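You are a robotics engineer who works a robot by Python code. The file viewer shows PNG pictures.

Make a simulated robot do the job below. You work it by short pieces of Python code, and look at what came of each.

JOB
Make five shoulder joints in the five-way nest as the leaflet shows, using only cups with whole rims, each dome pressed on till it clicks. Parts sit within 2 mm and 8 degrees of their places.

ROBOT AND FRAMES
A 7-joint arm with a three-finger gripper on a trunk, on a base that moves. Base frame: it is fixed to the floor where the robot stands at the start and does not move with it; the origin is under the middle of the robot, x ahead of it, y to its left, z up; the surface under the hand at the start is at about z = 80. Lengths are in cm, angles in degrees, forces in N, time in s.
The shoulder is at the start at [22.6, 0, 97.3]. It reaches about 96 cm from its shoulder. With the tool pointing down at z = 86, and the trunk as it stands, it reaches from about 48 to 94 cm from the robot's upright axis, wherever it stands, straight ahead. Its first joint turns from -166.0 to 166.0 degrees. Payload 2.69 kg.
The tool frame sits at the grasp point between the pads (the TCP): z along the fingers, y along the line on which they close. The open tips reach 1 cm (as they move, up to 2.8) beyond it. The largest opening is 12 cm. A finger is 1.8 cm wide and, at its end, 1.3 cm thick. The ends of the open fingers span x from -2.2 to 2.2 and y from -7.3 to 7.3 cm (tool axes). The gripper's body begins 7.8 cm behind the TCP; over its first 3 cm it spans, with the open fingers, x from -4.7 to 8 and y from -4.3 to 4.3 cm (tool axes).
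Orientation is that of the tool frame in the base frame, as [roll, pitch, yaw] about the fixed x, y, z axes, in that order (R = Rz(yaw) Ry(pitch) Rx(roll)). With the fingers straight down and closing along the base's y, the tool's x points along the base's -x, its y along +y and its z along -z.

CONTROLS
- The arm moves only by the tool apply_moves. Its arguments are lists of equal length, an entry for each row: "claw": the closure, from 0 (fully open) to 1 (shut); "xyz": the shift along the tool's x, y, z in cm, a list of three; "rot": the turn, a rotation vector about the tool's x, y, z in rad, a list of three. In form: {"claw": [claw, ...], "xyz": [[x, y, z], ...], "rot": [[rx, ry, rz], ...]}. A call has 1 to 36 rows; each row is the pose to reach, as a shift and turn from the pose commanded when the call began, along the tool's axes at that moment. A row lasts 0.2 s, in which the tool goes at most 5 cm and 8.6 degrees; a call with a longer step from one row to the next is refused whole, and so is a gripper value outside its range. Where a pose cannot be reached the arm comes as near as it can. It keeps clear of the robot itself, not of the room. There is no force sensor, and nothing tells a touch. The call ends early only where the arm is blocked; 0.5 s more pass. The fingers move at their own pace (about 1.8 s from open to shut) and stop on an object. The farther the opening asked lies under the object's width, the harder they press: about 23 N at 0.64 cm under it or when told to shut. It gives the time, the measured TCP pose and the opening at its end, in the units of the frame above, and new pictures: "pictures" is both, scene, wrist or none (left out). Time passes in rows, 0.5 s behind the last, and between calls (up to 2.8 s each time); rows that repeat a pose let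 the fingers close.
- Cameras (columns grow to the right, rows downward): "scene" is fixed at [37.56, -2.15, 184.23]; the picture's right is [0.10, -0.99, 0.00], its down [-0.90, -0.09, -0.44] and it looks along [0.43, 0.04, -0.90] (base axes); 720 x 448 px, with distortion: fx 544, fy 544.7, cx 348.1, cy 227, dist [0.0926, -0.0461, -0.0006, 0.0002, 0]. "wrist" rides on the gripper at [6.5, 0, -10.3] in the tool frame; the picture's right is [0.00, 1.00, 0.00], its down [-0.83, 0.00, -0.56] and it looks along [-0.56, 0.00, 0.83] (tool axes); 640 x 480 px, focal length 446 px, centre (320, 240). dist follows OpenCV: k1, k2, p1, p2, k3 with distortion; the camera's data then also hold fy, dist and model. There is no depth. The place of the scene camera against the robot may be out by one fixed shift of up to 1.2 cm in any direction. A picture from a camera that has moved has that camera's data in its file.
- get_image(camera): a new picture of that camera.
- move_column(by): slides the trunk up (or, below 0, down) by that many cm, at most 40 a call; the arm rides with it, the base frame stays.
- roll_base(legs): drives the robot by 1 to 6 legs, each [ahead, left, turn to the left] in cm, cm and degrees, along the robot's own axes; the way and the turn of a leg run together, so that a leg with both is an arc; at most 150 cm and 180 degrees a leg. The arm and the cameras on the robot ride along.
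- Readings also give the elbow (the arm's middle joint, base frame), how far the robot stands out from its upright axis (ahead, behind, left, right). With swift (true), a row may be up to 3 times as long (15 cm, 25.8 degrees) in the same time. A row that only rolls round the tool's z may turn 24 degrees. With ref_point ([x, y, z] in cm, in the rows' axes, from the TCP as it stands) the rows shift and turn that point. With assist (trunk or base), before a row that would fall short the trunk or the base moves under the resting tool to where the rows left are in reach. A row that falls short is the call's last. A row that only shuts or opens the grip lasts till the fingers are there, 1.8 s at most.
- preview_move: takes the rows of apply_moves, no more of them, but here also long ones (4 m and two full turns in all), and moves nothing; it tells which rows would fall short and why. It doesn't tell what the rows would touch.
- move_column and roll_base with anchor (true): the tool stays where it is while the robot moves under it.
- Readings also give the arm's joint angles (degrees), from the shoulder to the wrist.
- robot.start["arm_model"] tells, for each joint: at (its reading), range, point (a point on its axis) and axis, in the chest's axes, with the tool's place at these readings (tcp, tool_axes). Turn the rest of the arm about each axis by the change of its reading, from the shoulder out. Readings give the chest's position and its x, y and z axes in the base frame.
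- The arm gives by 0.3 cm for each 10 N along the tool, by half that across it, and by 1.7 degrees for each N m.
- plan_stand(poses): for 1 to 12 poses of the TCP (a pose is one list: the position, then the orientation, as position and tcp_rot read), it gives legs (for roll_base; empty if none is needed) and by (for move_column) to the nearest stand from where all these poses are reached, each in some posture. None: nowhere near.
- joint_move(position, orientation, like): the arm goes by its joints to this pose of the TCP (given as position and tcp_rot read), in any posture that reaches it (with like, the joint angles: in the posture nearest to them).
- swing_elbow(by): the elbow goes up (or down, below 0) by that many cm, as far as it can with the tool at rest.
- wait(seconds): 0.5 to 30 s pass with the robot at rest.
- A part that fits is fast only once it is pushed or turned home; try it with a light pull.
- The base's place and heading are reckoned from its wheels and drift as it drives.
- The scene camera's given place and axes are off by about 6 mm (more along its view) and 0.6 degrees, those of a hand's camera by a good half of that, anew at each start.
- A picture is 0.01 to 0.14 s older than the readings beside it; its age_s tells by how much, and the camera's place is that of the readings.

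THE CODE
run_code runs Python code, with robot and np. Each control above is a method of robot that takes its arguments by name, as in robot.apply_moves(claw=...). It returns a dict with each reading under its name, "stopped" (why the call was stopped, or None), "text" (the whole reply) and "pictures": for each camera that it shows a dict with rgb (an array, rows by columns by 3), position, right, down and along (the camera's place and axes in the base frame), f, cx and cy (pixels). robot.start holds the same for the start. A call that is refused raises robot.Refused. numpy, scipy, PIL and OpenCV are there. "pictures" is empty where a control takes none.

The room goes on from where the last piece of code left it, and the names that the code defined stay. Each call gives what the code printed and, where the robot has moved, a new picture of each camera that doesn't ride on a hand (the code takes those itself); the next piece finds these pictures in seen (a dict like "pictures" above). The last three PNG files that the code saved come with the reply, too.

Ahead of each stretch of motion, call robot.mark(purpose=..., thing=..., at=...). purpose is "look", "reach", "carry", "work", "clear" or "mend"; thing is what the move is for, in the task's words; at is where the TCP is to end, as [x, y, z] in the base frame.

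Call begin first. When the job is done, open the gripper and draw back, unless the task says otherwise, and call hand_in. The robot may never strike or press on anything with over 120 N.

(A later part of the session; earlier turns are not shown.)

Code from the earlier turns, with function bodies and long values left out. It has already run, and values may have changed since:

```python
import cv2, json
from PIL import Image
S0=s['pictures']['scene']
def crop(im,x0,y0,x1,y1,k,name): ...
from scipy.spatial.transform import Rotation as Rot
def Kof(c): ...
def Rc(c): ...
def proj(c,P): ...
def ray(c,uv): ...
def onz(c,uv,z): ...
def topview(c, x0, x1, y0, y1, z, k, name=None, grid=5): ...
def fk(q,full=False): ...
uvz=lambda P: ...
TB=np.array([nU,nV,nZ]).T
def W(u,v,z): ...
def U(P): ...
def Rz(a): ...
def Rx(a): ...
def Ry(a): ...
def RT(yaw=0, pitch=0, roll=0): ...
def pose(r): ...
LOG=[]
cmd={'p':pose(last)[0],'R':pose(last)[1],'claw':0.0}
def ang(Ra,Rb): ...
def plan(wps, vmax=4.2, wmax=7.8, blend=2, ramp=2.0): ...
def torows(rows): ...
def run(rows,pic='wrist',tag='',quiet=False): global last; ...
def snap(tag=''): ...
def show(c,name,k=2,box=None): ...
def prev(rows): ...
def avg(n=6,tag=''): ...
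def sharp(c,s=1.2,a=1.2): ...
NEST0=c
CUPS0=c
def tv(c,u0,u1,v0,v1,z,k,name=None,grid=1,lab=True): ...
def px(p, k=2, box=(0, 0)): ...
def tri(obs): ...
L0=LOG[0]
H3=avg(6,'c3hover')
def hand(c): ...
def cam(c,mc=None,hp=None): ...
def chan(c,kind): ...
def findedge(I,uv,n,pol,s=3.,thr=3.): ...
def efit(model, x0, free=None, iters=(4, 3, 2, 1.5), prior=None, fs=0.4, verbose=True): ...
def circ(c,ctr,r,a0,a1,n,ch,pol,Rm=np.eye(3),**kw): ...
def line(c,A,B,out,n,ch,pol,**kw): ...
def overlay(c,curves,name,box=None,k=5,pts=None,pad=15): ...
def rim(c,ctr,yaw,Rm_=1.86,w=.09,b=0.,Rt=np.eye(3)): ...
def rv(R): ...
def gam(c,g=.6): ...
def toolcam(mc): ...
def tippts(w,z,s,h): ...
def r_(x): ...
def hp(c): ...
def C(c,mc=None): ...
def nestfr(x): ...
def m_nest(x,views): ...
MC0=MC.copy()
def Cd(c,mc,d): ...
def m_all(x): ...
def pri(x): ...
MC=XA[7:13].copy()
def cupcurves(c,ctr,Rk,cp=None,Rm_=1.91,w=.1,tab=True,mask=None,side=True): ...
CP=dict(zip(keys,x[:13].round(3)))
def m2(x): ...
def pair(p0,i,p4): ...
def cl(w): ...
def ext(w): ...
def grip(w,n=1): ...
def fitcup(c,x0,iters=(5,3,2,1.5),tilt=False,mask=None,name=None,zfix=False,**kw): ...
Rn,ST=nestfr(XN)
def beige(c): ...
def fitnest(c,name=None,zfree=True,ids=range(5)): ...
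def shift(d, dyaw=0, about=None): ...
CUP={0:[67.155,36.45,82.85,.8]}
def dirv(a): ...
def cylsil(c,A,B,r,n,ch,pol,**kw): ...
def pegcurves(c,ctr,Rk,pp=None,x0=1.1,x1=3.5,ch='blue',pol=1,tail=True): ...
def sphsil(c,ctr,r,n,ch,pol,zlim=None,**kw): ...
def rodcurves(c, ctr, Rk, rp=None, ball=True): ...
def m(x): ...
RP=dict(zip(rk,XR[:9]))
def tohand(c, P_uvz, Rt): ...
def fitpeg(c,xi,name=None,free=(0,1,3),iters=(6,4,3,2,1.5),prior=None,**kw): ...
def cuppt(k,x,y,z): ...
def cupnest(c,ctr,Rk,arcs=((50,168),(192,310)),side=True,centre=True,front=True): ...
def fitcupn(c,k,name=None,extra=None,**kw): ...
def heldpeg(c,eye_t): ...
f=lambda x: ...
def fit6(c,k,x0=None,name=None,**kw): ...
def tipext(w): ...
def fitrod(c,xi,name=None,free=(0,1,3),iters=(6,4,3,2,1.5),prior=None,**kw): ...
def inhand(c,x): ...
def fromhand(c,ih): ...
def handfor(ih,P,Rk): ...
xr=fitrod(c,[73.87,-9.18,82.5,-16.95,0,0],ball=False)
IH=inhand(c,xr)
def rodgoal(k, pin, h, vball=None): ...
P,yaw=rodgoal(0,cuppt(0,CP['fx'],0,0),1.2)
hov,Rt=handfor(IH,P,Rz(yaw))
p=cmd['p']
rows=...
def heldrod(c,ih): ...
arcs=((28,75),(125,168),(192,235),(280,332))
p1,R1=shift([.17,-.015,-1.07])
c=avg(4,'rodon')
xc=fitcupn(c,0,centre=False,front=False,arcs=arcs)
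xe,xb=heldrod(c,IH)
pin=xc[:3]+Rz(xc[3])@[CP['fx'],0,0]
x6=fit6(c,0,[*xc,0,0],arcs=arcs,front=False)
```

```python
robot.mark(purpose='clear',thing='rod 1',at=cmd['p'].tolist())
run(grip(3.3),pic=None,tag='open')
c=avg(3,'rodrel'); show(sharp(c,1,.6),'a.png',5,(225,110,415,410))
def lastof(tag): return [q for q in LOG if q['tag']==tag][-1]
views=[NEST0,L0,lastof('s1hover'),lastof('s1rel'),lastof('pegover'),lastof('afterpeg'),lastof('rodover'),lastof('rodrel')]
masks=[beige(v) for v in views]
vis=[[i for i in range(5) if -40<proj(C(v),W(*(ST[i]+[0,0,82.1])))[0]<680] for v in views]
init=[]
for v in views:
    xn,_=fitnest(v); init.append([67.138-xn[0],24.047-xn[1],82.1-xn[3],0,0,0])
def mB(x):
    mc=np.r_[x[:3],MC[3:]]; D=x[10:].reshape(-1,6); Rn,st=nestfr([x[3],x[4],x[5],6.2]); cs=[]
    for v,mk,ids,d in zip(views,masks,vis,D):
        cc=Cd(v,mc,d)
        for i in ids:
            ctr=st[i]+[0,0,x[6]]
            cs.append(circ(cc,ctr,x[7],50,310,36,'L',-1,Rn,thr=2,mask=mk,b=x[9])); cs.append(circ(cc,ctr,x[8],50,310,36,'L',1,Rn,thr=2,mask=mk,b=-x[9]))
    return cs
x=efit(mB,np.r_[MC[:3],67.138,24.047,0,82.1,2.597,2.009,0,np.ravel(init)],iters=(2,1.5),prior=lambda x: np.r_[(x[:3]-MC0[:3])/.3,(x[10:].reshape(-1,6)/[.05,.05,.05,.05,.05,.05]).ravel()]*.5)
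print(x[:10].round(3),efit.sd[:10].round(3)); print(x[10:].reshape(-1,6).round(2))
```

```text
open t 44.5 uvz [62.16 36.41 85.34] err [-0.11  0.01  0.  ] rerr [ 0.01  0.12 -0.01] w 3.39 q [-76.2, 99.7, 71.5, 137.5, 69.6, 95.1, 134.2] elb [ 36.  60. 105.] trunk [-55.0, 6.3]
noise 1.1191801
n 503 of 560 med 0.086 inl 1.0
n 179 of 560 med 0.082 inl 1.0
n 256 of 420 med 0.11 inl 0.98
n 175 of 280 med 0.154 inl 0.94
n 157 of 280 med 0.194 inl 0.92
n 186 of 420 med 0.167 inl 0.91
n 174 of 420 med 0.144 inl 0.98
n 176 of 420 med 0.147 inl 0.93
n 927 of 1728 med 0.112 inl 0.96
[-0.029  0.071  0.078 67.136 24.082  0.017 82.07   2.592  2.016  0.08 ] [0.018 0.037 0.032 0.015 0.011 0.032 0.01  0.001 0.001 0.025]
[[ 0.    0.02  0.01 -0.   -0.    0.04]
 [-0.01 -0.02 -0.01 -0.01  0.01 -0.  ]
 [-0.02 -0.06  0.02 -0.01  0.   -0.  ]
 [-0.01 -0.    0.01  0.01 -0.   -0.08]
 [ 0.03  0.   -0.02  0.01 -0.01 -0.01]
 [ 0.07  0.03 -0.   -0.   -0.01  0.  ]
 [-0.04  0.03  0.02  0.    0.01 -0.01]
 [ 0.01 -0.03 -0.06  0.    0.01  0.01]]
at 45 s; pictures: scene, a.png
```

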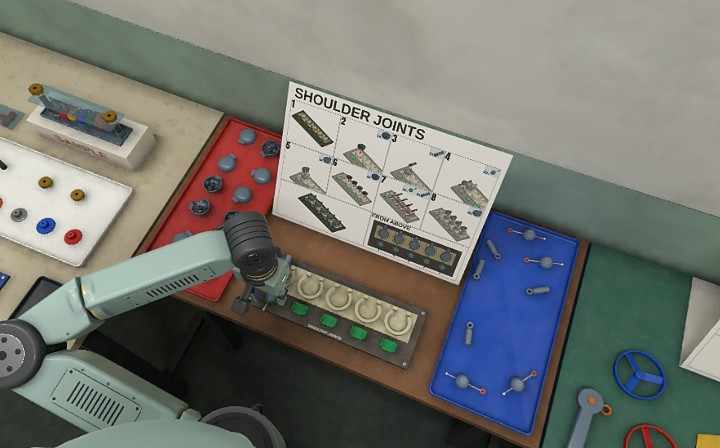

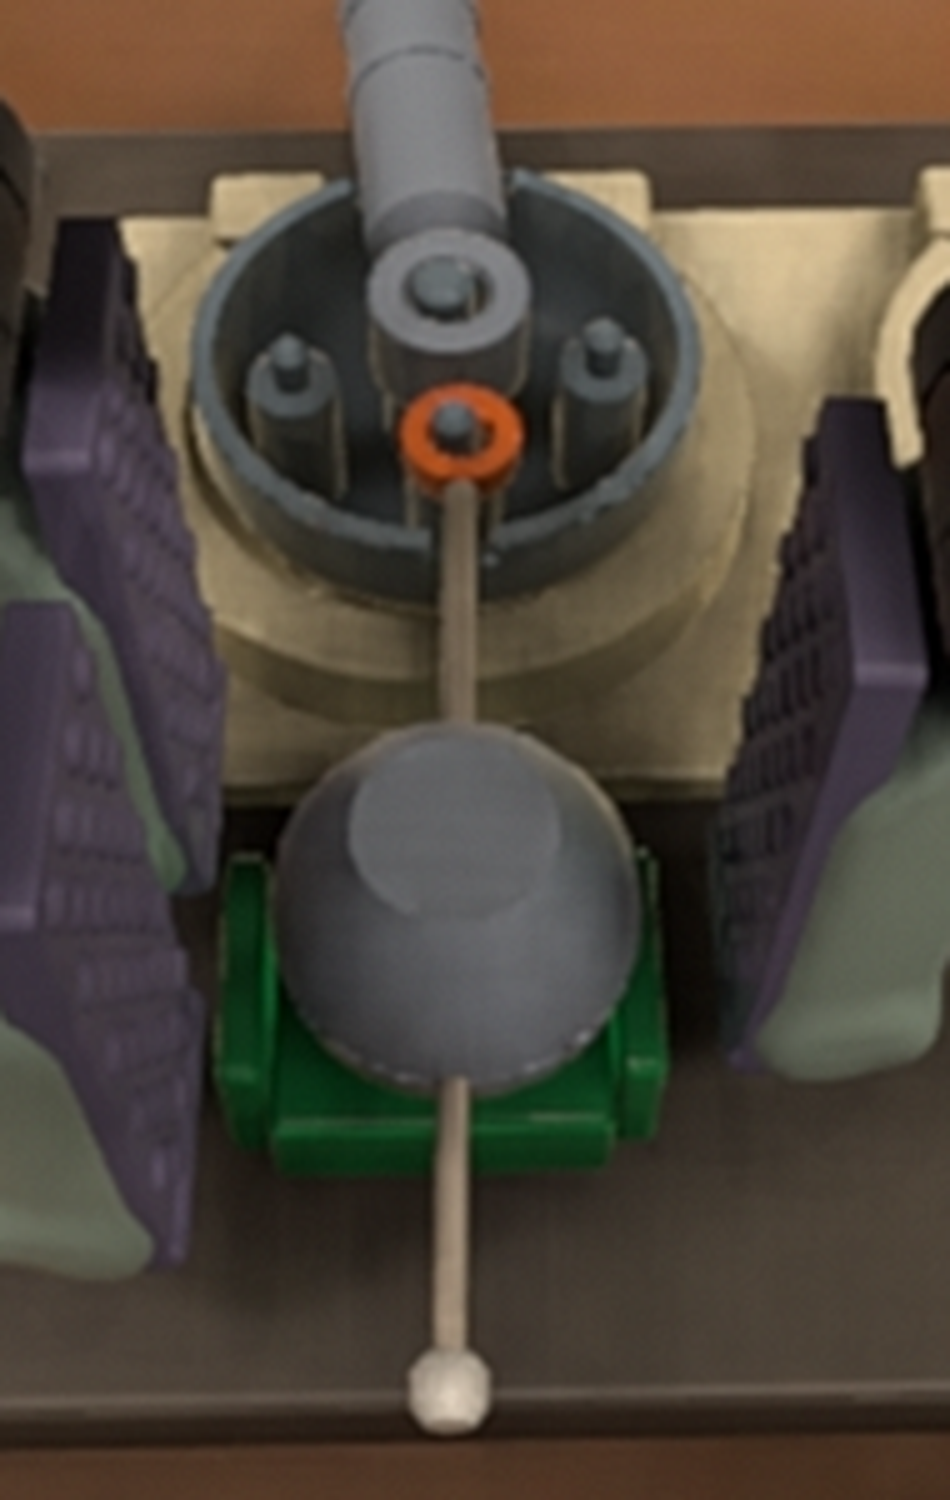

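```python
xn,st=fitnest(c); xr=fitrod(c,[62.25,36.36,83.88,-1.5,0,0],free=range(6),ball=False,iters=(3,2,1.5)); print('rod',xr.round(2),'top above ring',xr[2]-xn[3],'ball off',(xr[:2]-st[0][:2]).round(2))
x6=fit6(c,0,[67.2,36.35,82.8,2.5,0,0],front=False,arcs=((28,168),(192,332))); print('cup',x6.round(2),(x6[:2]-st[0][:2]).round(2),x6[2]-xn[3])
DP=dict(R=2.0,H=1.55,r0=.8,tx=2.5,tw=.8,tz=1.0)
def domecurves(c,ctr,Rk,dp=None,ch='nred',pol=1,tab=True,az=None,skip=32,mask=None,thr=2):
    # origin: centre of the rim plane; x toward the tab
    dp=dp or DP; ctr=np.array(ctr,float); cp=Rk.T@(U(c['position'])-ctr); R,H,r0=dp['R'],dp['H'],dp['r0']
    ph=np.radians(np.arange(skip,360-skip+1,4.)) if az is None else np.radians(az)
    t=np.linspace(0,np.pi/2,60); r=r0+(R-r0)*np.cos(t); z=H*np.sin(t); nr=H*np.cos(t); nz=(R-r0)*np.sin(t)
    cr=cp[0]*np.cos(ph)+cp[1]*np.sin(ph)
    g=nr[None]*(cr[:,None]-r[None])+nz[None]*(cp[2]-z[None])
    ts=np.array([0. if gg[0]>=0 else np.interp(0,np.maximum.accumulate(gg),t) for gg in g])
    rr=r0+(R-r0)*np.cos(ts); er=np.c_[np.cos(ph),np.sin(ph),0*ph]; P=er*rr[:,None]+np.c_[0*ts,0*ts,H*np.sin(ts)]
    N=er*(H*np.cos(ts))[:,None]+np.c_[0*ts,0*ts,(R-r0)*np.sin(ts)]; N/=np.linalg.norm(N,axis=1,keepdims=True)
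    T=np.where((ts>0)[:,None],np.cross(N,P-cp),np.c_[-np.sin(ph),np.cos(ph),0*ph]); T/=np.linalg.norm(T,axis=1,keepdims=True)
    kw={} if mask is None else dict(mask=mask)
    cs=[dict(c=c,P=(ctr+P@Rk.T)@TB.T,T=T@Rk.T@TB.T,out=N@Rk.T@TB.T,ch=ch,pol=pol,thr=thr,**kw)]
    if tab:
        for sg in (1,-1): cs.append(line(c,ctr+Rk@[2.0,sg*dp['tw'],dp['tz']],ctr+Rk@[2.42,sg*dp['tw'],dp['tz']],Rk@[0,sg,0],5,'G',-1,thr=thr,**kw))
        cs.append(line(c,ctr+Rk@[dp['tx'],-.65,dp['tz']],ctr+Rk@[dp['tx'],.65,dp['tz']],Rk@[1,0,0],12,'G',-1,thr=thr,**kw))
    return cs
CD=lastof('c3held'); vs=[C(CUPS0),C(H3),C(CD)]
dk=list(DP)
def m(x):
    dp=dict(zip(dk,x[:6])); cs=[]
    for k,v in enumerate(vs):
        v=dict(v); v['position']=v['position']+TB@x[10+3*k:13+3*k]; cs+=domecurves(v,x[6:9],Rz(x[9]),dp)
    return cs
x=efit(m,np.r_[[DP[k] for k in dk],65.65,59.2,80.3,-15,np.zeros(9)],iters=(8,6,4,3,2,1.5),prior=lambda x: x[10:]/.01); print(dict(zip(dk,x[:6].round(3))),x[6:].round(3),efit.sd[:10].round(3)); XD=x
ims=[overlay(v,m(x),None) for v in vs]; ims=[cv2.resize(i,(int(i.shape[1]*600/i.shape[0]),600)) for i in ims]; Image.fromarray(np.hstack(ims)).save('a.png')
```

```text
n 176 of 420 med 0.147 inl 0.93
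n 116 of 124 med 0.269 inl 0.87
rod [62.24 36.39 84.05 -1.6  -0.11  0.13] top above ring 1.9009567859027925 ball off [-4.88 -0.1 ]
n 90 of 92 med 0.136 inl 0.99
cup [67.21 36.39 82.88  2.58  0.01  0.15] [ 0.09 -0.11] 0.7264132512484878
n 276 of 291 med 0.202 inl 0.88
{'R': np.float64(2.022), 'H': np.float64(1.346), 'r0': np.float64(1.263), 'tx': np.float64(1.641), 'tw': np.float64(0.813), 'tz': np.float64(0.91)} [ 66.227  59.332  80.431 -16.918  -0.052   0.     -0.001  -0.001  -0.001   0.046   0.001   0.001   0.   ] [0.007 0.038 0.079 0.006 0.004 0.013 0.004 0.009 0.013 0.218]
at 45 s; pictures: a.png
```

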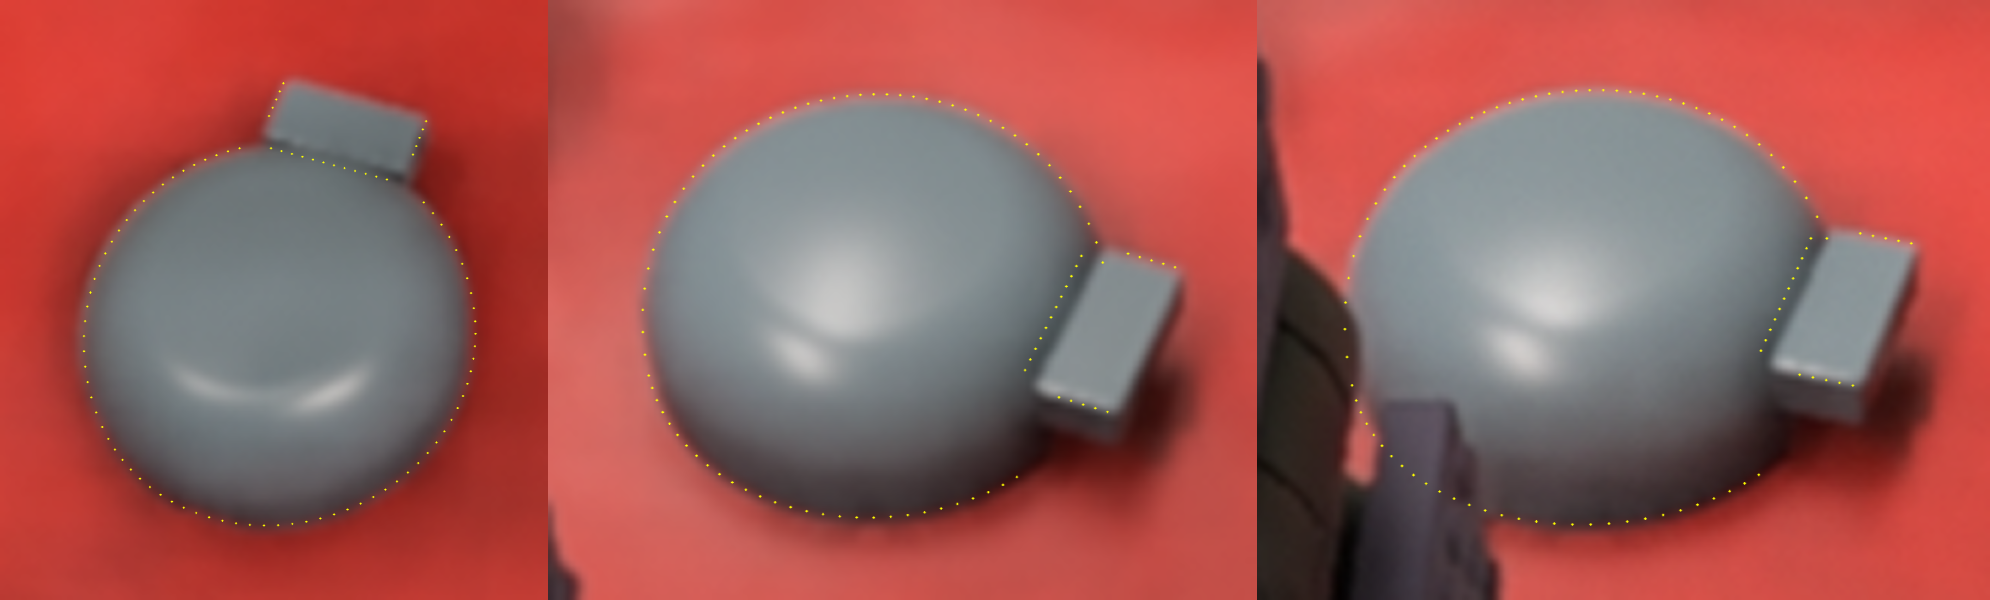

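```python
x=efit(m,np.r_[2.0,1.5,1.0,2.5,.8,.98,66.22,59.3,80.32,-16.5,np.zeros(9)],iters=(3,2,2,1.5),prior=lambda x: x[10:]/.02); print(dict(zip(dk,x[:6].round(3))),x[6:].round(3),efit.sd[:10].round(3)); XD=x
x=efit(m,np.r_[2.0,1.5,1.0,2.5,.8,.98,66.22,59.3,80.3,-16.5,np.zeros(9)],free=[0,1,2,3,4,5,6,7,9]+list(range(10,19)),iters=(3,2,2,1.5),prior=lambda x: x[10:]/.02); print(dict(zip(dk,x[:6].round(3))),x[6:].round(3)); XD2=x
ims=[overlay(v,m(x),None) for v in vs]; ims=[cv2.resize(i,(int(i.shape[1]*600/i.shape[0]),600)) for i in ims]; Image.fromarray(np.hstack(ims)).save('a.png')
tv(C(CUPS0),74,91,47,65,81.3,50,'b.png'); tv(S0,84,100,47,65,81.3,50,'c.png')
```

```text
n 280 of 291 med 0.208 inl 0.88
{'R': np.float64(2.007), 'H': np.float64(1.302), 'r0': np.float64(1.37), 'tx': np.float64(2.49), 'tw': np.float64(0.811), 'tz': np.float64(0.919)} [ 66.222  59.311  80.435 -16.797   0.002   0.002  -0.114  -0.017  -0.002   0.04    0.001  -0.     -0.001] [0.006 0.034 0.066 0.005 0.004 0.013 0.007 0.01  0.016 0.218]
n 282 of 291 med 0.216 inl 0.88
{'R': np.float64(2.002), 'H': np.float64(1.276), 'r0': np.float64(1.462), 'tx': np.float64(2.498), 'tw': np.float64(0.813), 'tz': np.float64(0.931)} [ 66.216  59.376  80.3   -16.656   0.001   0.07   -0.233  -0.011  -0.      0.002   0.003  -0.001  -0.059]
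at 45 s; pictures: a.png, b.png, c.png
```

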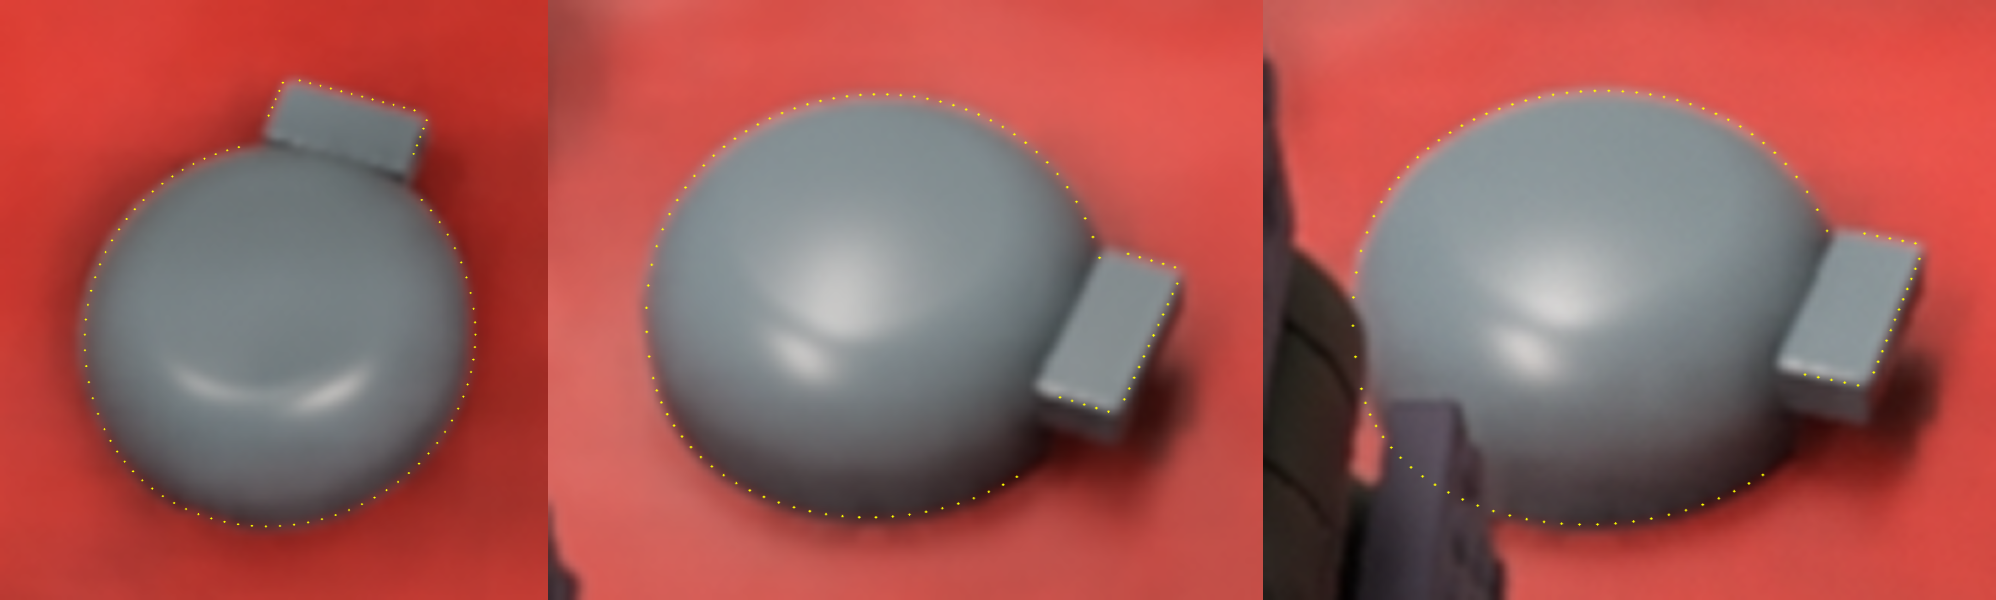

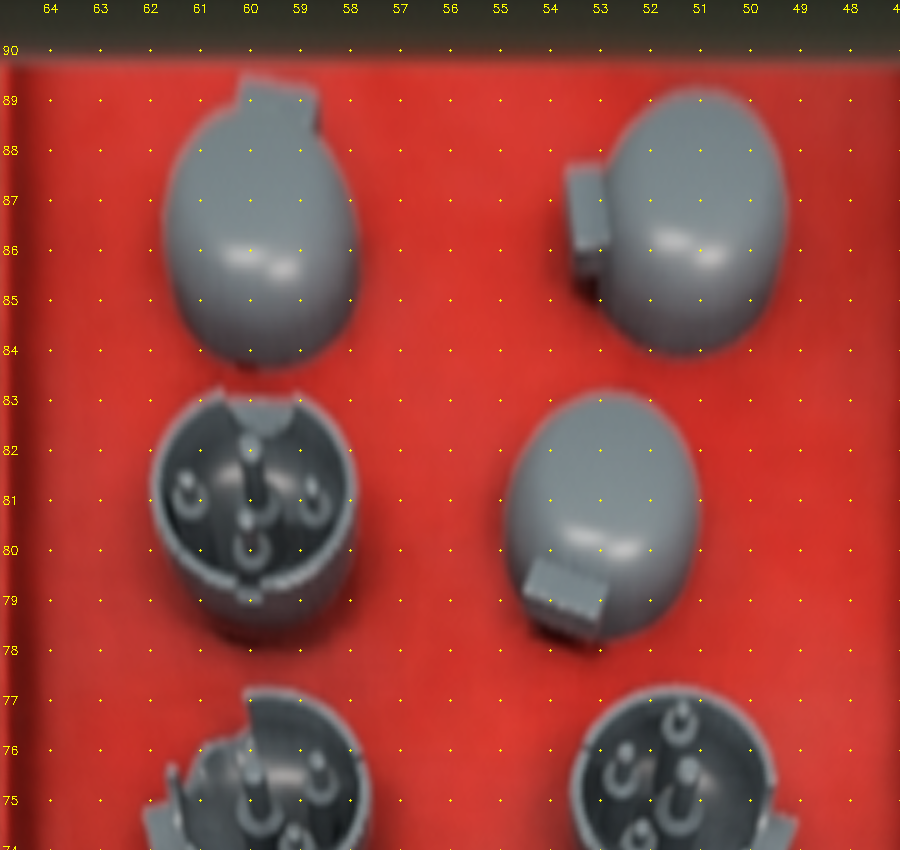

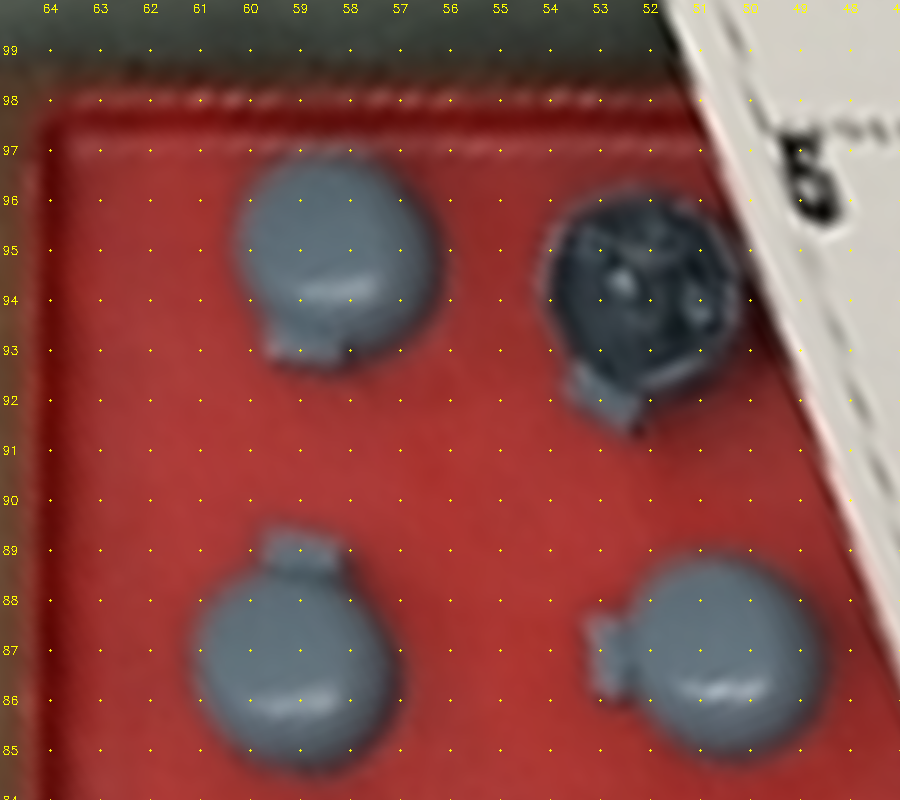

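```python
def domecurves2(c,ctr,Rk,dp=None,tab=True,mask=None,chs=('G',-1),chb=('R',1),skip=32,az=None,thr=2):
    cs=domecurves(c,ctr,Rk,dp,tab=tab,mask=mask,skip=skip,az=az,thr=thr); s0=cs[0]
    zz=(U(s0['P'])-np.array(ctr))@Rk[:,2]; out=[]
    cp=Rk.T@(U(c['position'])-np.array(ctr)); loc=(U(s0['P'])-np.array(ctr))@Rk
    da=np.abs((np.degrees(np.arctan2(loc[:,1],loc[:,0])-np.arctan2(cp[1],cp[0]))+180)%360-180)
    far=domecurves2.sel.setdefault((id(c['rgb']),len(da)),da>88)
    for sel,(ch,pol) in ((far,chs),(~far,chb)):
        if sel.sum(): d=dict(s0); d.update(P=s0['P'][sel],T=s0['T'][sel],out=s0['out'][sel],ch=ch,pol=pol); out.append(d)
    return out+cs[1:]
domecurves2.sel={}
CD2=lastof('c3down'); raw=[CUPS0,H3,CD]
cref={'c3':[68.41,51.12,81.83,88.9],'c4':[74.72,51.6,81.83,-109.2],'c6':[80.63,59.8,81.83,-3],'c1':[60.72,61.54,81.83,188]}
use=[['c1','c3','c4','c6'],['c3','c4','c6'],['c3','c4','c6']]
def m(x):
    dp=dict(zip(dk,x[:6])); cs=[]
    for k,v in enumerate(raw):
        cc=Cd(v,MC,np.r_[x[10+3*k:13+3*k],0,0,0]); cs+=domecurves2(cc,x[6:9],Rz(x[9]),dp)
        for nm in use[k]:
            j=list(cref).index(nm); cs+=rim(cc,[x[19+2*j],x[20+2*j],81.83],cref[nm][3],1.91,.1)
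    return cs
x=efit(m,np.r_[2.0,1.5,1.0,2.5,.8,.98,66.22,59.3,80.32,-16.5,np.zeros(9),np.ravel([cref[k][:2] for k in cref])],iters=(3,2,2,1.5),prior=lambda x: x[10:19]/.1); print(dict(zip(dk,x[:6].round(3))),x[6:].round(3),efit.sd[:10].round(3)); XD=x
ims=[overlay(v,[q for q in m(x) if np.linalg.norm(U(q['P']).mean(0)[:2]-x[6:8])<3],None) for v in raw]; ims=[cv2.resize(i,(int(i.shape[1]*600/i.shape[0]),600)) for i in ims]; Image.fromarray(np.hstack(ims)).save('a.png')
```

```text
n 1414 of 1491 med 0.186 inl 0.94
{'R': np.float64(1.995), 'H': np.float64(1.222), 'r0': np.float64(1.663), 'tx': np.float64(2.503), 'tw': np.float64(0.812), 'tz': np.float64(1.072)} [ 66.253  59.368  80.269 -18.081  -0.018   0.     -0.011   0.003   0.047  -0.016   0.013  -0.046   0.012  68.424  51.129  74.735  51.632  80.611
  59.829  60.698  61.542] [0.004 0.021 0.026 0.005 0.004 0.012 0.019 0.028 0.01  0.173]
at 45 s; pictures: a.png
```

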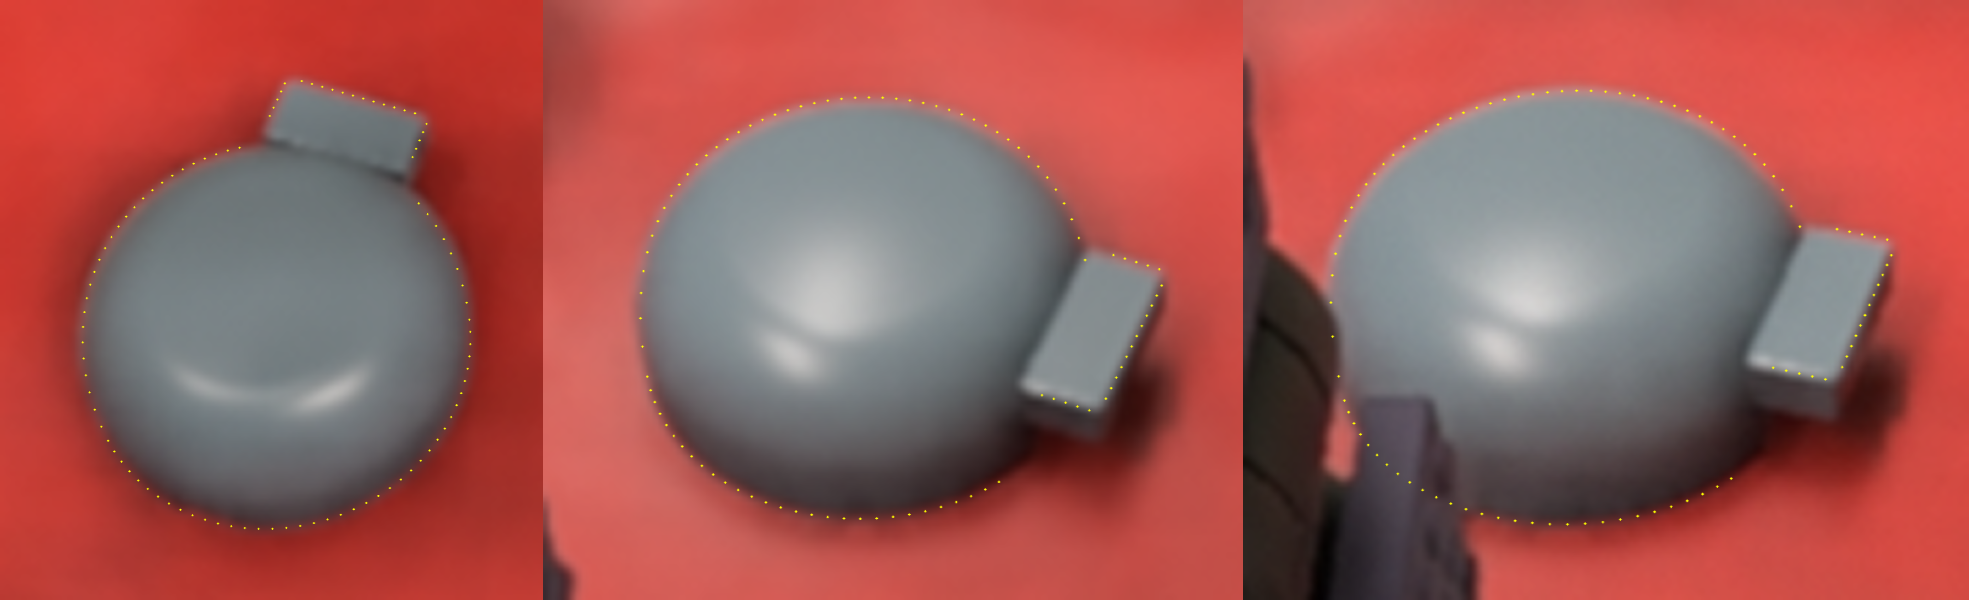

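```python
DP=dict(zip(dk,XD[:6])); ZT=80.27
domes={'d1':[66.253,59.368,-18.1],'d2':[80.9,52.9,160],'d3':[87.0,59.7,-12],'d4':[87.0,51.1,95],'d5':[95.0,58.8,165]}
def fitdome(c,xi,name=None,free=(0,1,3),iters=(6,4,3,2,1.5),prior=None,**kw):
    cc=C(c); domecurves2.sel={}; f=lambda x: domecurves2(cc,x[:3],Rz(x[3])@Ry(x[4])@Rx(x[5]),**kw)
    x=efit(f,np.r_[xi,0,0][:6],free=free,iters=iters,prior=prior)
    if name: overlay(c,f(x),name)
    fitdome.curves=f(x)
    return x
CUP[0]=[ST[0][0]+.055,ST[0][1]-.095,82.86,2.6]
hov=W(66.253,59.368,87.0); p=cmd['p']
rows=plan([(p+[0,0,3.0],None,None,1.8),(p*.85+hov*.15+[0,0,4.2],RT(25),cl(4.0)),(p*.03+hov*.97+[0,0,1.6],RT(155),cl(5.0)),(hov,RT(161.9),cl(5.0),1.5)])
def torows(rows):
    p0,R0_=cmd['p'],cmd['R']; rot=[]; prevv=np.zeros(3)
    for r in rows:
        v=Rot.from_matrix(R0_.T@r[1]).as_rotvec(); a=np.linalg.norm(v)
        if a>1e-6:
            alt=v/a*(a-2*np.pi)
            if np.linalg.norm(alt-prevv)<np.linalg.norm(v-prevv): v=alt
        rot.append(v.tolist()); prevv=v
    return dict(claw=[float(np.clip(r[2],0,1)) for r in rows],xyz=[(R0_.T@(r[0]-p0)).tolist() for r in rows],rot=rot)
print(len(rows),prev(rows))
robot.mark(purpose='reach',thing='dome 1',at=W(66.253,59.368,83.5).tolist())
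run(rows,pic=None,tag='hover'); c=avg(3,'d1hover'); show(c,'a.png')
xd=fitdome(c,[66.253,59.368,ZT,-18.1],name='b.png'); print(xd.round(3),fitdome(c,xd,free=(0,1,2,3)).round(3),U(hp(c)[0]).round(3))
```

```text
25 every row is in reach
hover t 49.9 uvz [66.22 59.31 86.98] err [-0.03 -0.05 -0.02] rerr [-0.29  0.09 -0.  ] w 5.02 q [-85.7, 110.1, 85.3, 105.6, 69.1, 89.0, 14.4] elb [ 30.  59. 110.] trunk [-55.0, 6.3]
noise 1.5826899
n 78 of 97 med 0.336 inl 0.74
n 76 of 97 med 0.279 inl 0.78
[ 66.217  59.33   80.27  -16.564   0.      0.   ] [ 66.154  59.379  79.89  -16.848   0.      0.   ] [66.238 59.305 87.017]
at 50 s; pictures: scene, a.png, b.png
```

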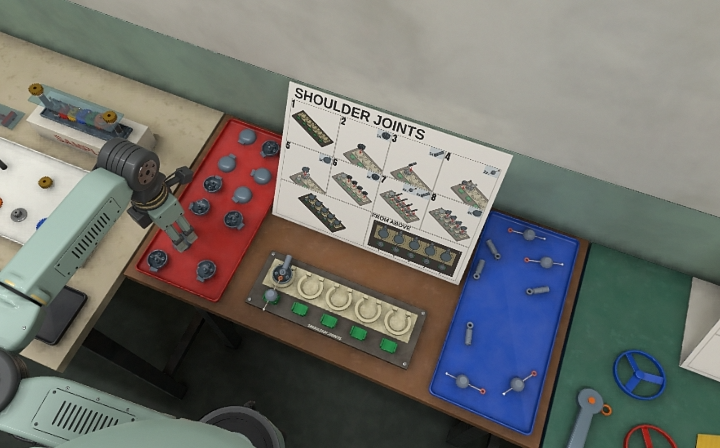

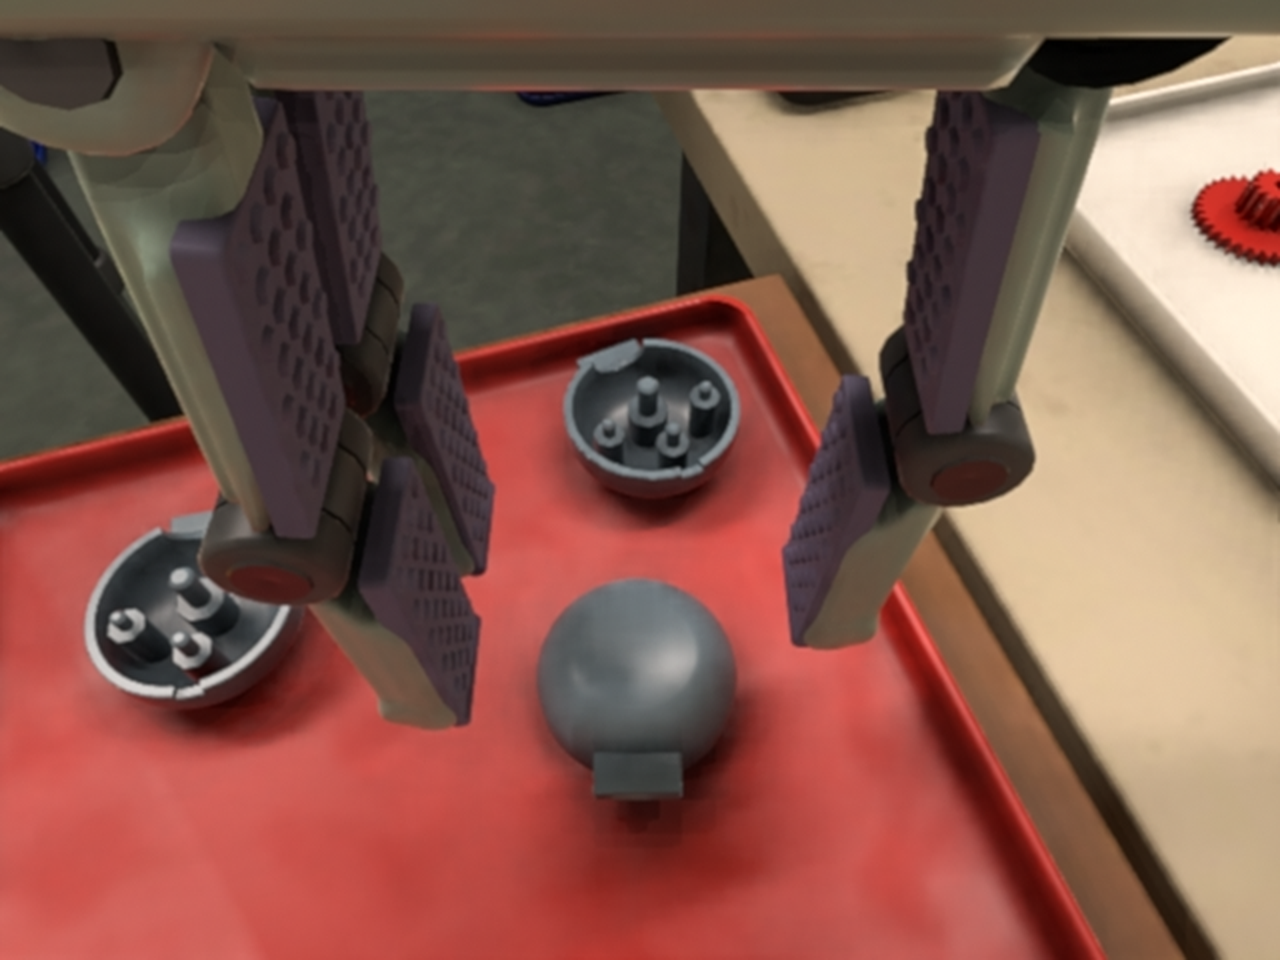

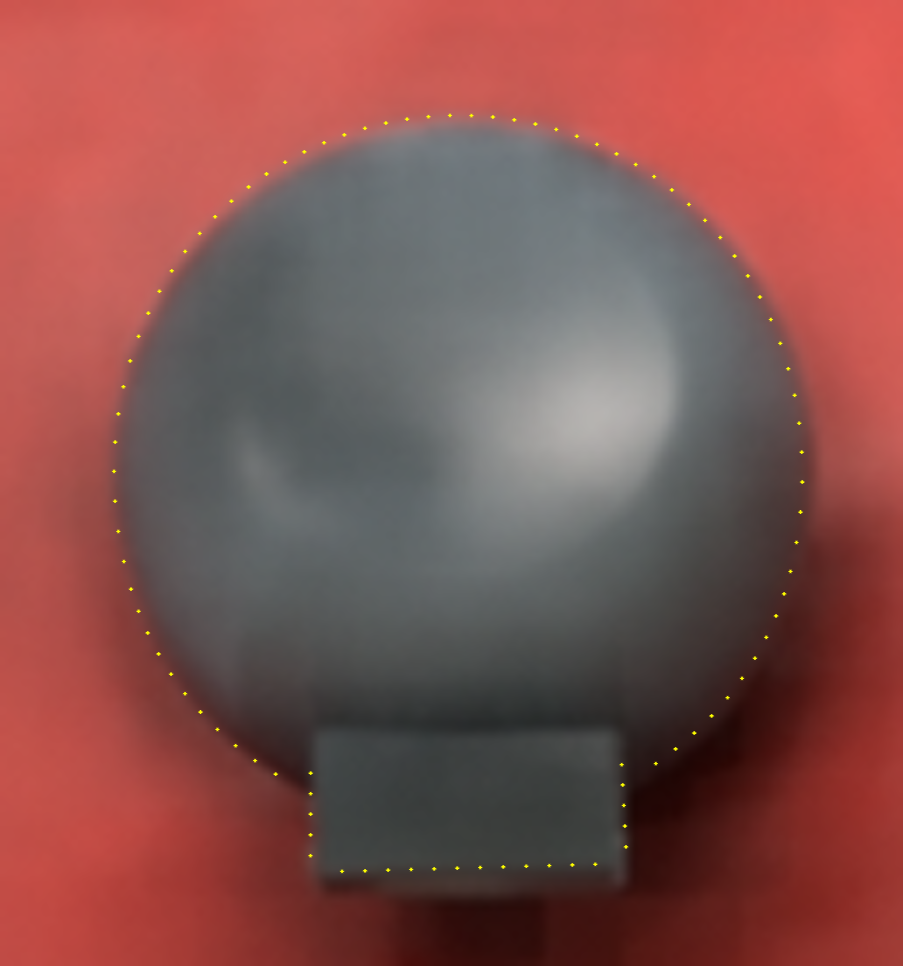

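```python
DH=avg(5,'d1hover')
def domecurves3(c,ctr,Rk,dp=None,ch='R',pol=1,tab=True,az=None,skip=30,mask=None,thr=2,tabch=('G',-1),inner=True,b=0):
    dp=dp or DP; ctr=np.array(ctr,float); cp=Rk.T@(U(c['position'])-ctr); R,H,n=dp['R'],dp['H'],dp['n']
    ph=np.radians(np.arange(skip,360-skip+1,4.)) if az is None else np.radians(az)
    t=np.linspace(0,np.pi/2-1e-3,200); r=R*np.cos(t)**(2/n); z=H*np.sin(t)**(2/n); nr=np.cos(t)**(2-2/n)/R; nz=np.sin(t)**(2-2/n)/H
    L=np.hypot(nr,nz); nr=nr/L; nz=nz/L
    cr=cp[0]*np.cos(ph)+cp[1]*np.sin(ph); g=nr[None]*(cr[:,None]-r[None])+nz[None]*(cp[2]-z[None])
    k=np.array([0. if gg[0]>=0 else np.interp(0,np.maximum.accumulate(gg),np.arange(200)) for gg in g]); I=lambda a: np.interp(k,np.arange(200),a)
    er=np.c_[np.cos(ph),np.sin(ph),0*ph]; P=er*I(r)[:,None]+np.c_[0*k,0*k,I(z)]; N=er*I(nr)[:,None]+np.c_[0*k,0*k,I(nz)]
    T=np.where((k>0)[:,None],np.cross(N,P-cp),np.c_[-np.sin(ph),np.cos(ph),0*ph]); T/=np.linalg.norm(T,axis=1,keepdims=True)
    kw={} if mask is None else dict(mask=mask)
    cs=[dict(c=c,P=(ctr+P@Rk.T)@TB.T,T=T@Rk.T@TB.T,out=N@Rk.T@TB.T,ch=ch,pol=pol,thr=thr,b=b,**kw)]
    if tab:
        for sg in (1,-1): cs.append(line(c,ctr+Rk@[1.9,sg*dp['tw'],dp['tz']],ctr+Rk@[2.42,sg*dp['tw'],dp['tz']],Rk@[0,sg,0],6,*tabch,thr=thr,**kw))
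        cs.append(line(c,ctr+Rk@[dp['tx'],-.68,dp['tz']],ctr+Rk@[dp['tx'],.68,dp['tz']],Rk@[1,0,0],14,*tabch,thr=thr,**kw))
        if inner: cs.append(line(c,ctr+Rk@[dp['ti'],-.68,dp['tz']],ctr+Rk@[dp['ti'],.68,dp['tz']],Rk@[-1,0,0],14,'G',-1,thr=1.5,**kw))
    return cs
dk=['R','H','n','tx','tw','tz','ti']
raw=[CUPS0,H3,CD,DH]; use=[['c1','c3','c4','c6'],['c3','c4','c6'],['c3','c4','c6'],['c1']]
def m(x):
    dp=dict(zip(dk,x[:7])); cs=[]
    for k,v in enumerate(raw):
        cc=Cd(v,MC,np.r_[x[11+3*k:14+3*k],0,0,0]); cs+=domecurves3(cc,x[7:10],Rz(x[10]),dp)
        for nm in use[k]:
            j=list(cref).index(nm); cs+=rim(cc,[x[23+2*j],x[24+2*j],81.83],cref[nm][3],1.91,.1)
    return cs
x=efit(m,np.r_[2.0,1.53,3,2.5,.8,1.05,1.72,66.25,59.36,80.28,-17.5,np.zeros(12),np.ravel([cref[k][:2] for k in cref])],iters=(4,3,2,2,1.5),prior=lambda x: np.r_[x[11:23]/.1,(x[1]-1.54)/.02]); print(dict(zip(dk,x[:7].round(3))),x[7:].round(3),efit.sd[:11].round(3)); XD=x
ims=[overlay(v,[q for q in m(x) if np.linalg.norm(U(q['P']).mean(0)[:2]-x[7:9])<3],None) for v in raw]; ims=[cv2.resize(i,(int(i.shape[1]*500/i.shape[0]),500)) for i in ims]; Image.fromarray(np.hstack(ims)).save('a.png')
```

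```text
noise 3.5839708
n 1702 of 1784 med 0.183 inl 0.96
{'R': np.float64(1.996), 'H': np.float64(1.543), 'n': np.float64(3.068), 'tx': np.float64(2.499), 'tw': np.float64(0.814), 'tz': np.float64(1.05), 'ti': np.float64(1.783)} [ 66.246  59.355  80.277 -17.506  -0.025  -0.006  -0.003   0.      0.037  -0.011   0.012  -0.055   0.013   0.007   0.005  -0.008  68.421  51.12
  74.735  51.624  80.612  59.823  60.691  61.537] [0.003 0.007 0.05  0.004 0.003 0.009 0.003 0.016 0.02  0.007 0.11 ]
at 50 s; pictures: none, as the robot has not moved
```

```python
DP=dict(zip(dk,XD[:7])); ZT=80.28
def fitdome(c,xi,name=None,free=(0,1,3),iters=(6,4,3,2,1.5),prior=None,**kw):
    cc=C(c); f=lambda x: domecurves3(cc,x[:3],Rz(x[3])@Ry(x[4])@Rx(x[5]),**kw)
    x=efit(f,np.r_[xi,0,0][:6],free=free,iters=iters,prior=prior)
    if name: overlay(c,f(x),name)
    fitdome.curves=f(x)
    return x
xd=fitdome(DH,[66.246,59.355,ZT,-17.5],iters=(2,1.5)); print(xd.round(3),fitdome(DH,xd,free=(0,1,2,3)).round(3))
p1,R1=tohand(DH,[xd[0],xd[1],ZT+3.2],RT(xd[3]+180))
robot.mark(purpose='reach',thing='dome 1',at=p1.tolist())
run(plan([(p1+[0,0,1.8],R1,None,1.5),(p1,R1,None,.9)]),pic=None,tag='down')
c=avg(2,'d1down'); print(fitdome(c,xd).round(3),fitdome(c,xd,free=(0,1,2,3)).round(3),U(hp(c)[0]).round(3)); print(fitcup(c,cref['c1']).round(3))
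run(grip(3.0),pic=None,tag='close')
c=avg(3,'d1held'); show(c,'a.png'); AZ=np.r_[30:66:3,125:236:4,296:331:3]
print(fitdome(c,xd,name='b.png',az=AZ).round(3),fitdome(c,xd,free=(0,1,2,3),az=AZ).round(3),U(hp(c)[0]).round(3)); print(fitcup(c,cref['c1']).round(3))
```

```text
n 108 of 116 med 0.225 inl 0.93
n 108 of 116 med 0.174 inl 0.94
[ 66.238  59.35   80.28  -17.242   0.      0.   ] [ 66.265  59.349  80.348 -17.422   0.      0.   ]
down t 51.4 uvz [66.35 59.25 83.42] err [ 0.09 -0.17 -0.04] rerr [ 0.05  0.27 -0.24] w 5.02 q [-85.4, 108.1, 88.7, 107.6, 72.6, 86.0, 12.8] elb [ 30.  59. 109.] trunk [-55.0, 6.3]
noise 1.0774192
n 93 of 116 med 0.194 inl 0.89
n 93 of 116 med 0.189 inl 0.91
[ 66.304  59.366  80.28  -17.904   0.      0.   ] [ 66.315  59.361  80.304 -17.845   0.      0.   ] [66.284 59.305 83.45 ]
n 191 of 202 med 0.149 inl 0.96
[ 60.731  61.525  81.846 188.006   0.      0.   ]
close t 52.6 uvz [66.35 59.25 83.42] err [ 0.09 -0.17 -0.04] rerr [ 0.05  0.27 -0.24] w 3.87 q [-85.4, 108.1, 88.7, 107.6, 72.6, 86.0, 12.8] elb [ 30.  59. 109.] trunk [-55.0, 6.3]
noise 1.7024351
n 72 of 92 med 0.259 inl 0.74
n 63 of 92 med 0.137 inl 0.83
[ 66.281  59.358  80.28  -18.426   0.      0.   ] [ 66.533  59.264  80.678 -17.592   0.      0.   ] [66.285 59.306 83.45 ]
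n 193 of 202 med 0.154 inl 0.95
[ 60.725  61.525  81.844 187.899   0.      0.   ]
at 53 s; pictures: scene, a.png, b.png
```

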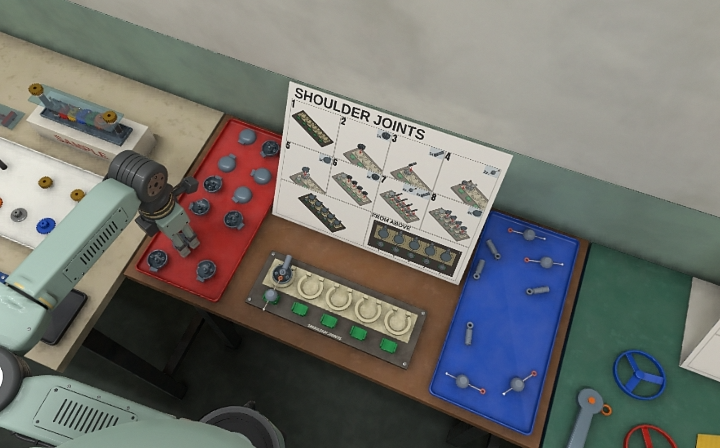

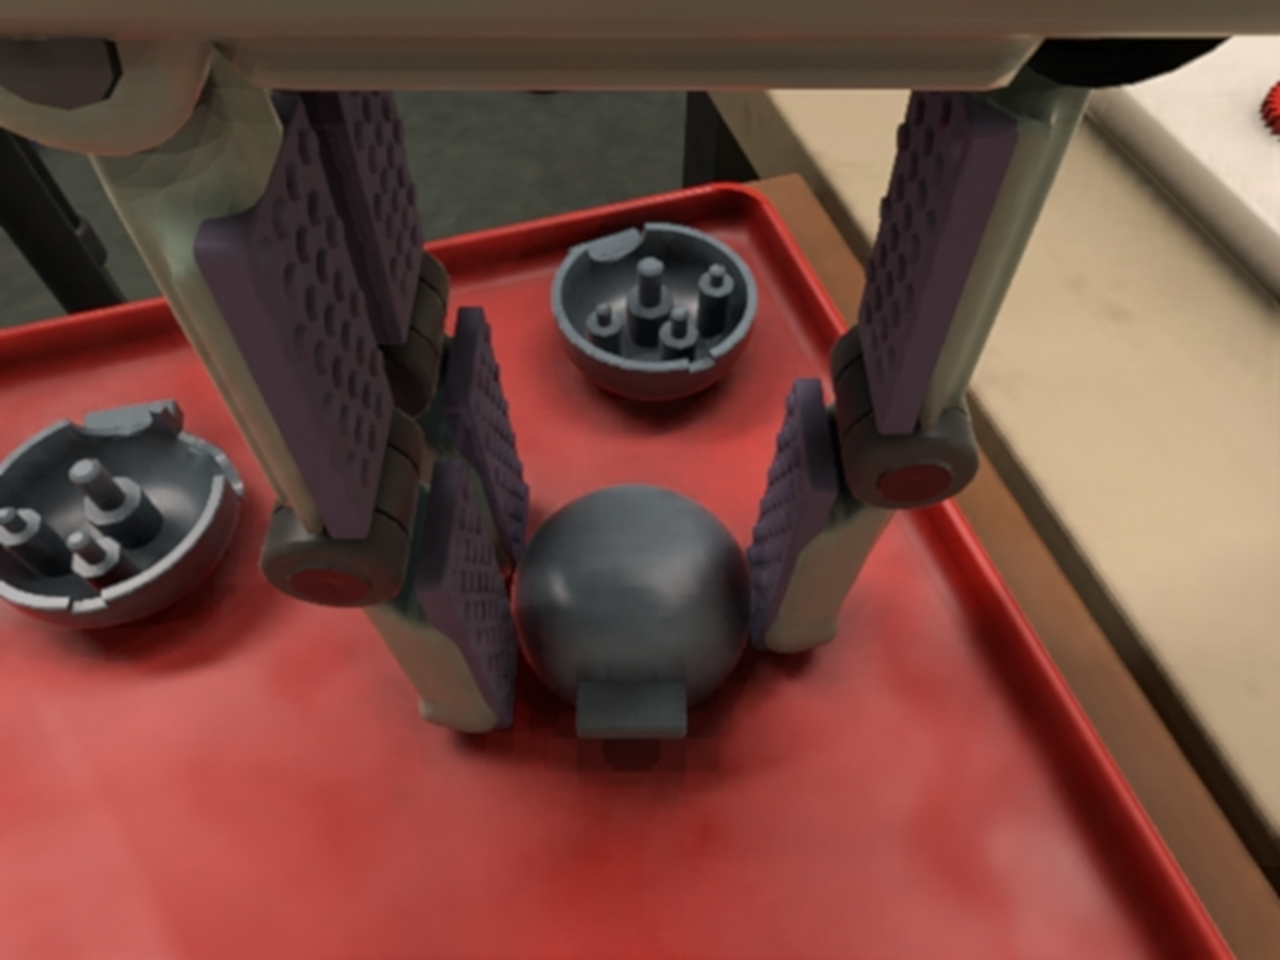

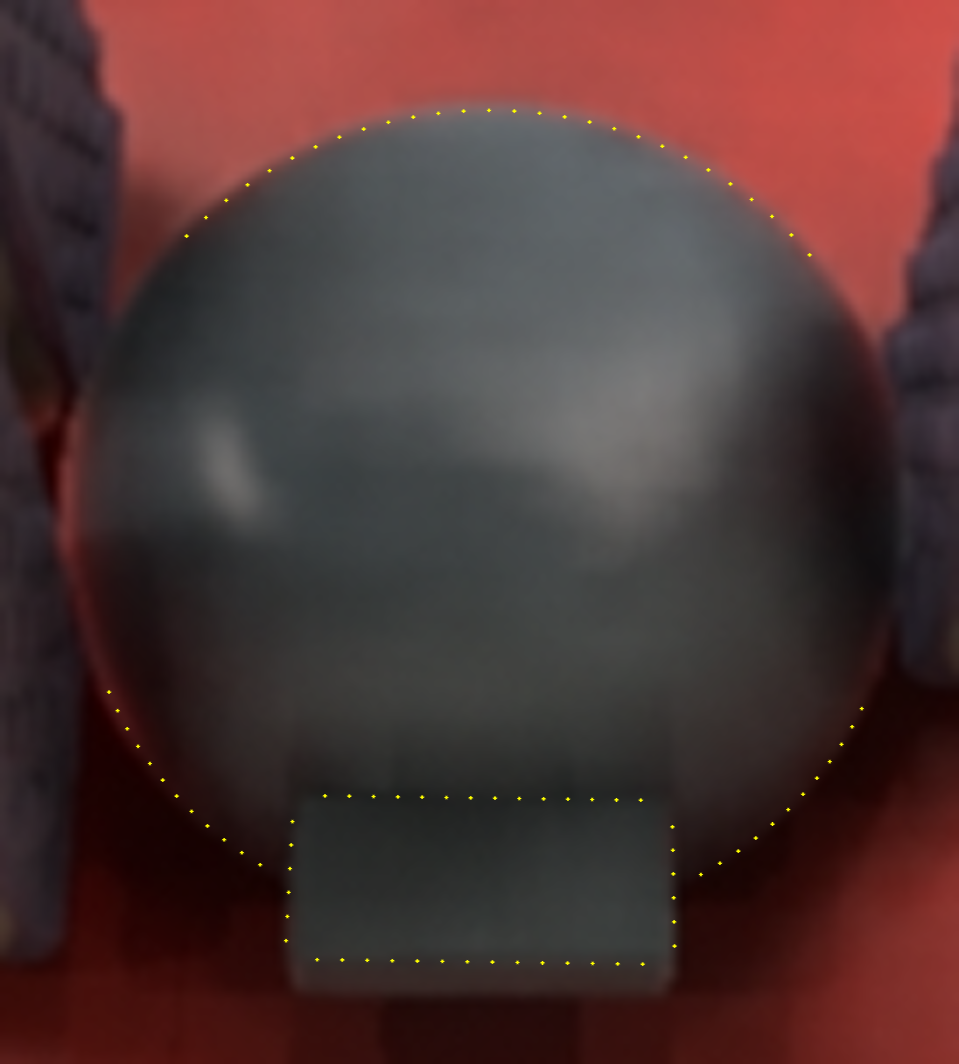

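```python
IH=inhand(c,[66.29,59.352,80.29,-18.1,0,0]); print(IH[0].round(3)); DHELD=c
hov,Rt=handfor(IH,cuppt(0,0,0,1.1),Rz(CUP[0][3])); p=cmd['p']
rows=plan([(p+[0,0,3.0],None,None,1.8),(p*.85+hov*.15+[0,0,5.0],RT(165),None),(p*.06+hov*.94+[0,0,2.6],Rt,None),(hov+[0,0,1.6],Rt,None,2),(hov,Rt,None,1.0)])
print(len(rows),prev(rows))
robot.mark(purpose='carry',thing='dome 1 onto cup 1',at=(hov-[0,0,1.1]).tolist())
run(rows,pic=None,tag='hover'); c=avg(2,'domeover'); show(c,'a.png')
```

```text
[ 0.007 -0.034  3.16 ]
12 every row is in reach
hover t 55.3 uvz [67.   36.12 86.99] err [-0.21 -0.18 -0.13] rerr [ 0.21 -0.18  0.2 ] w 3.87 q [-70.4, 107.4, 74.8, 128.8, 67.1, 90.8, -47.1] elb [ 39.  59. 109.] trunk [-55.0, 6.3]
noise 2.236503
at 55 s; pictures: scene, a.png
```

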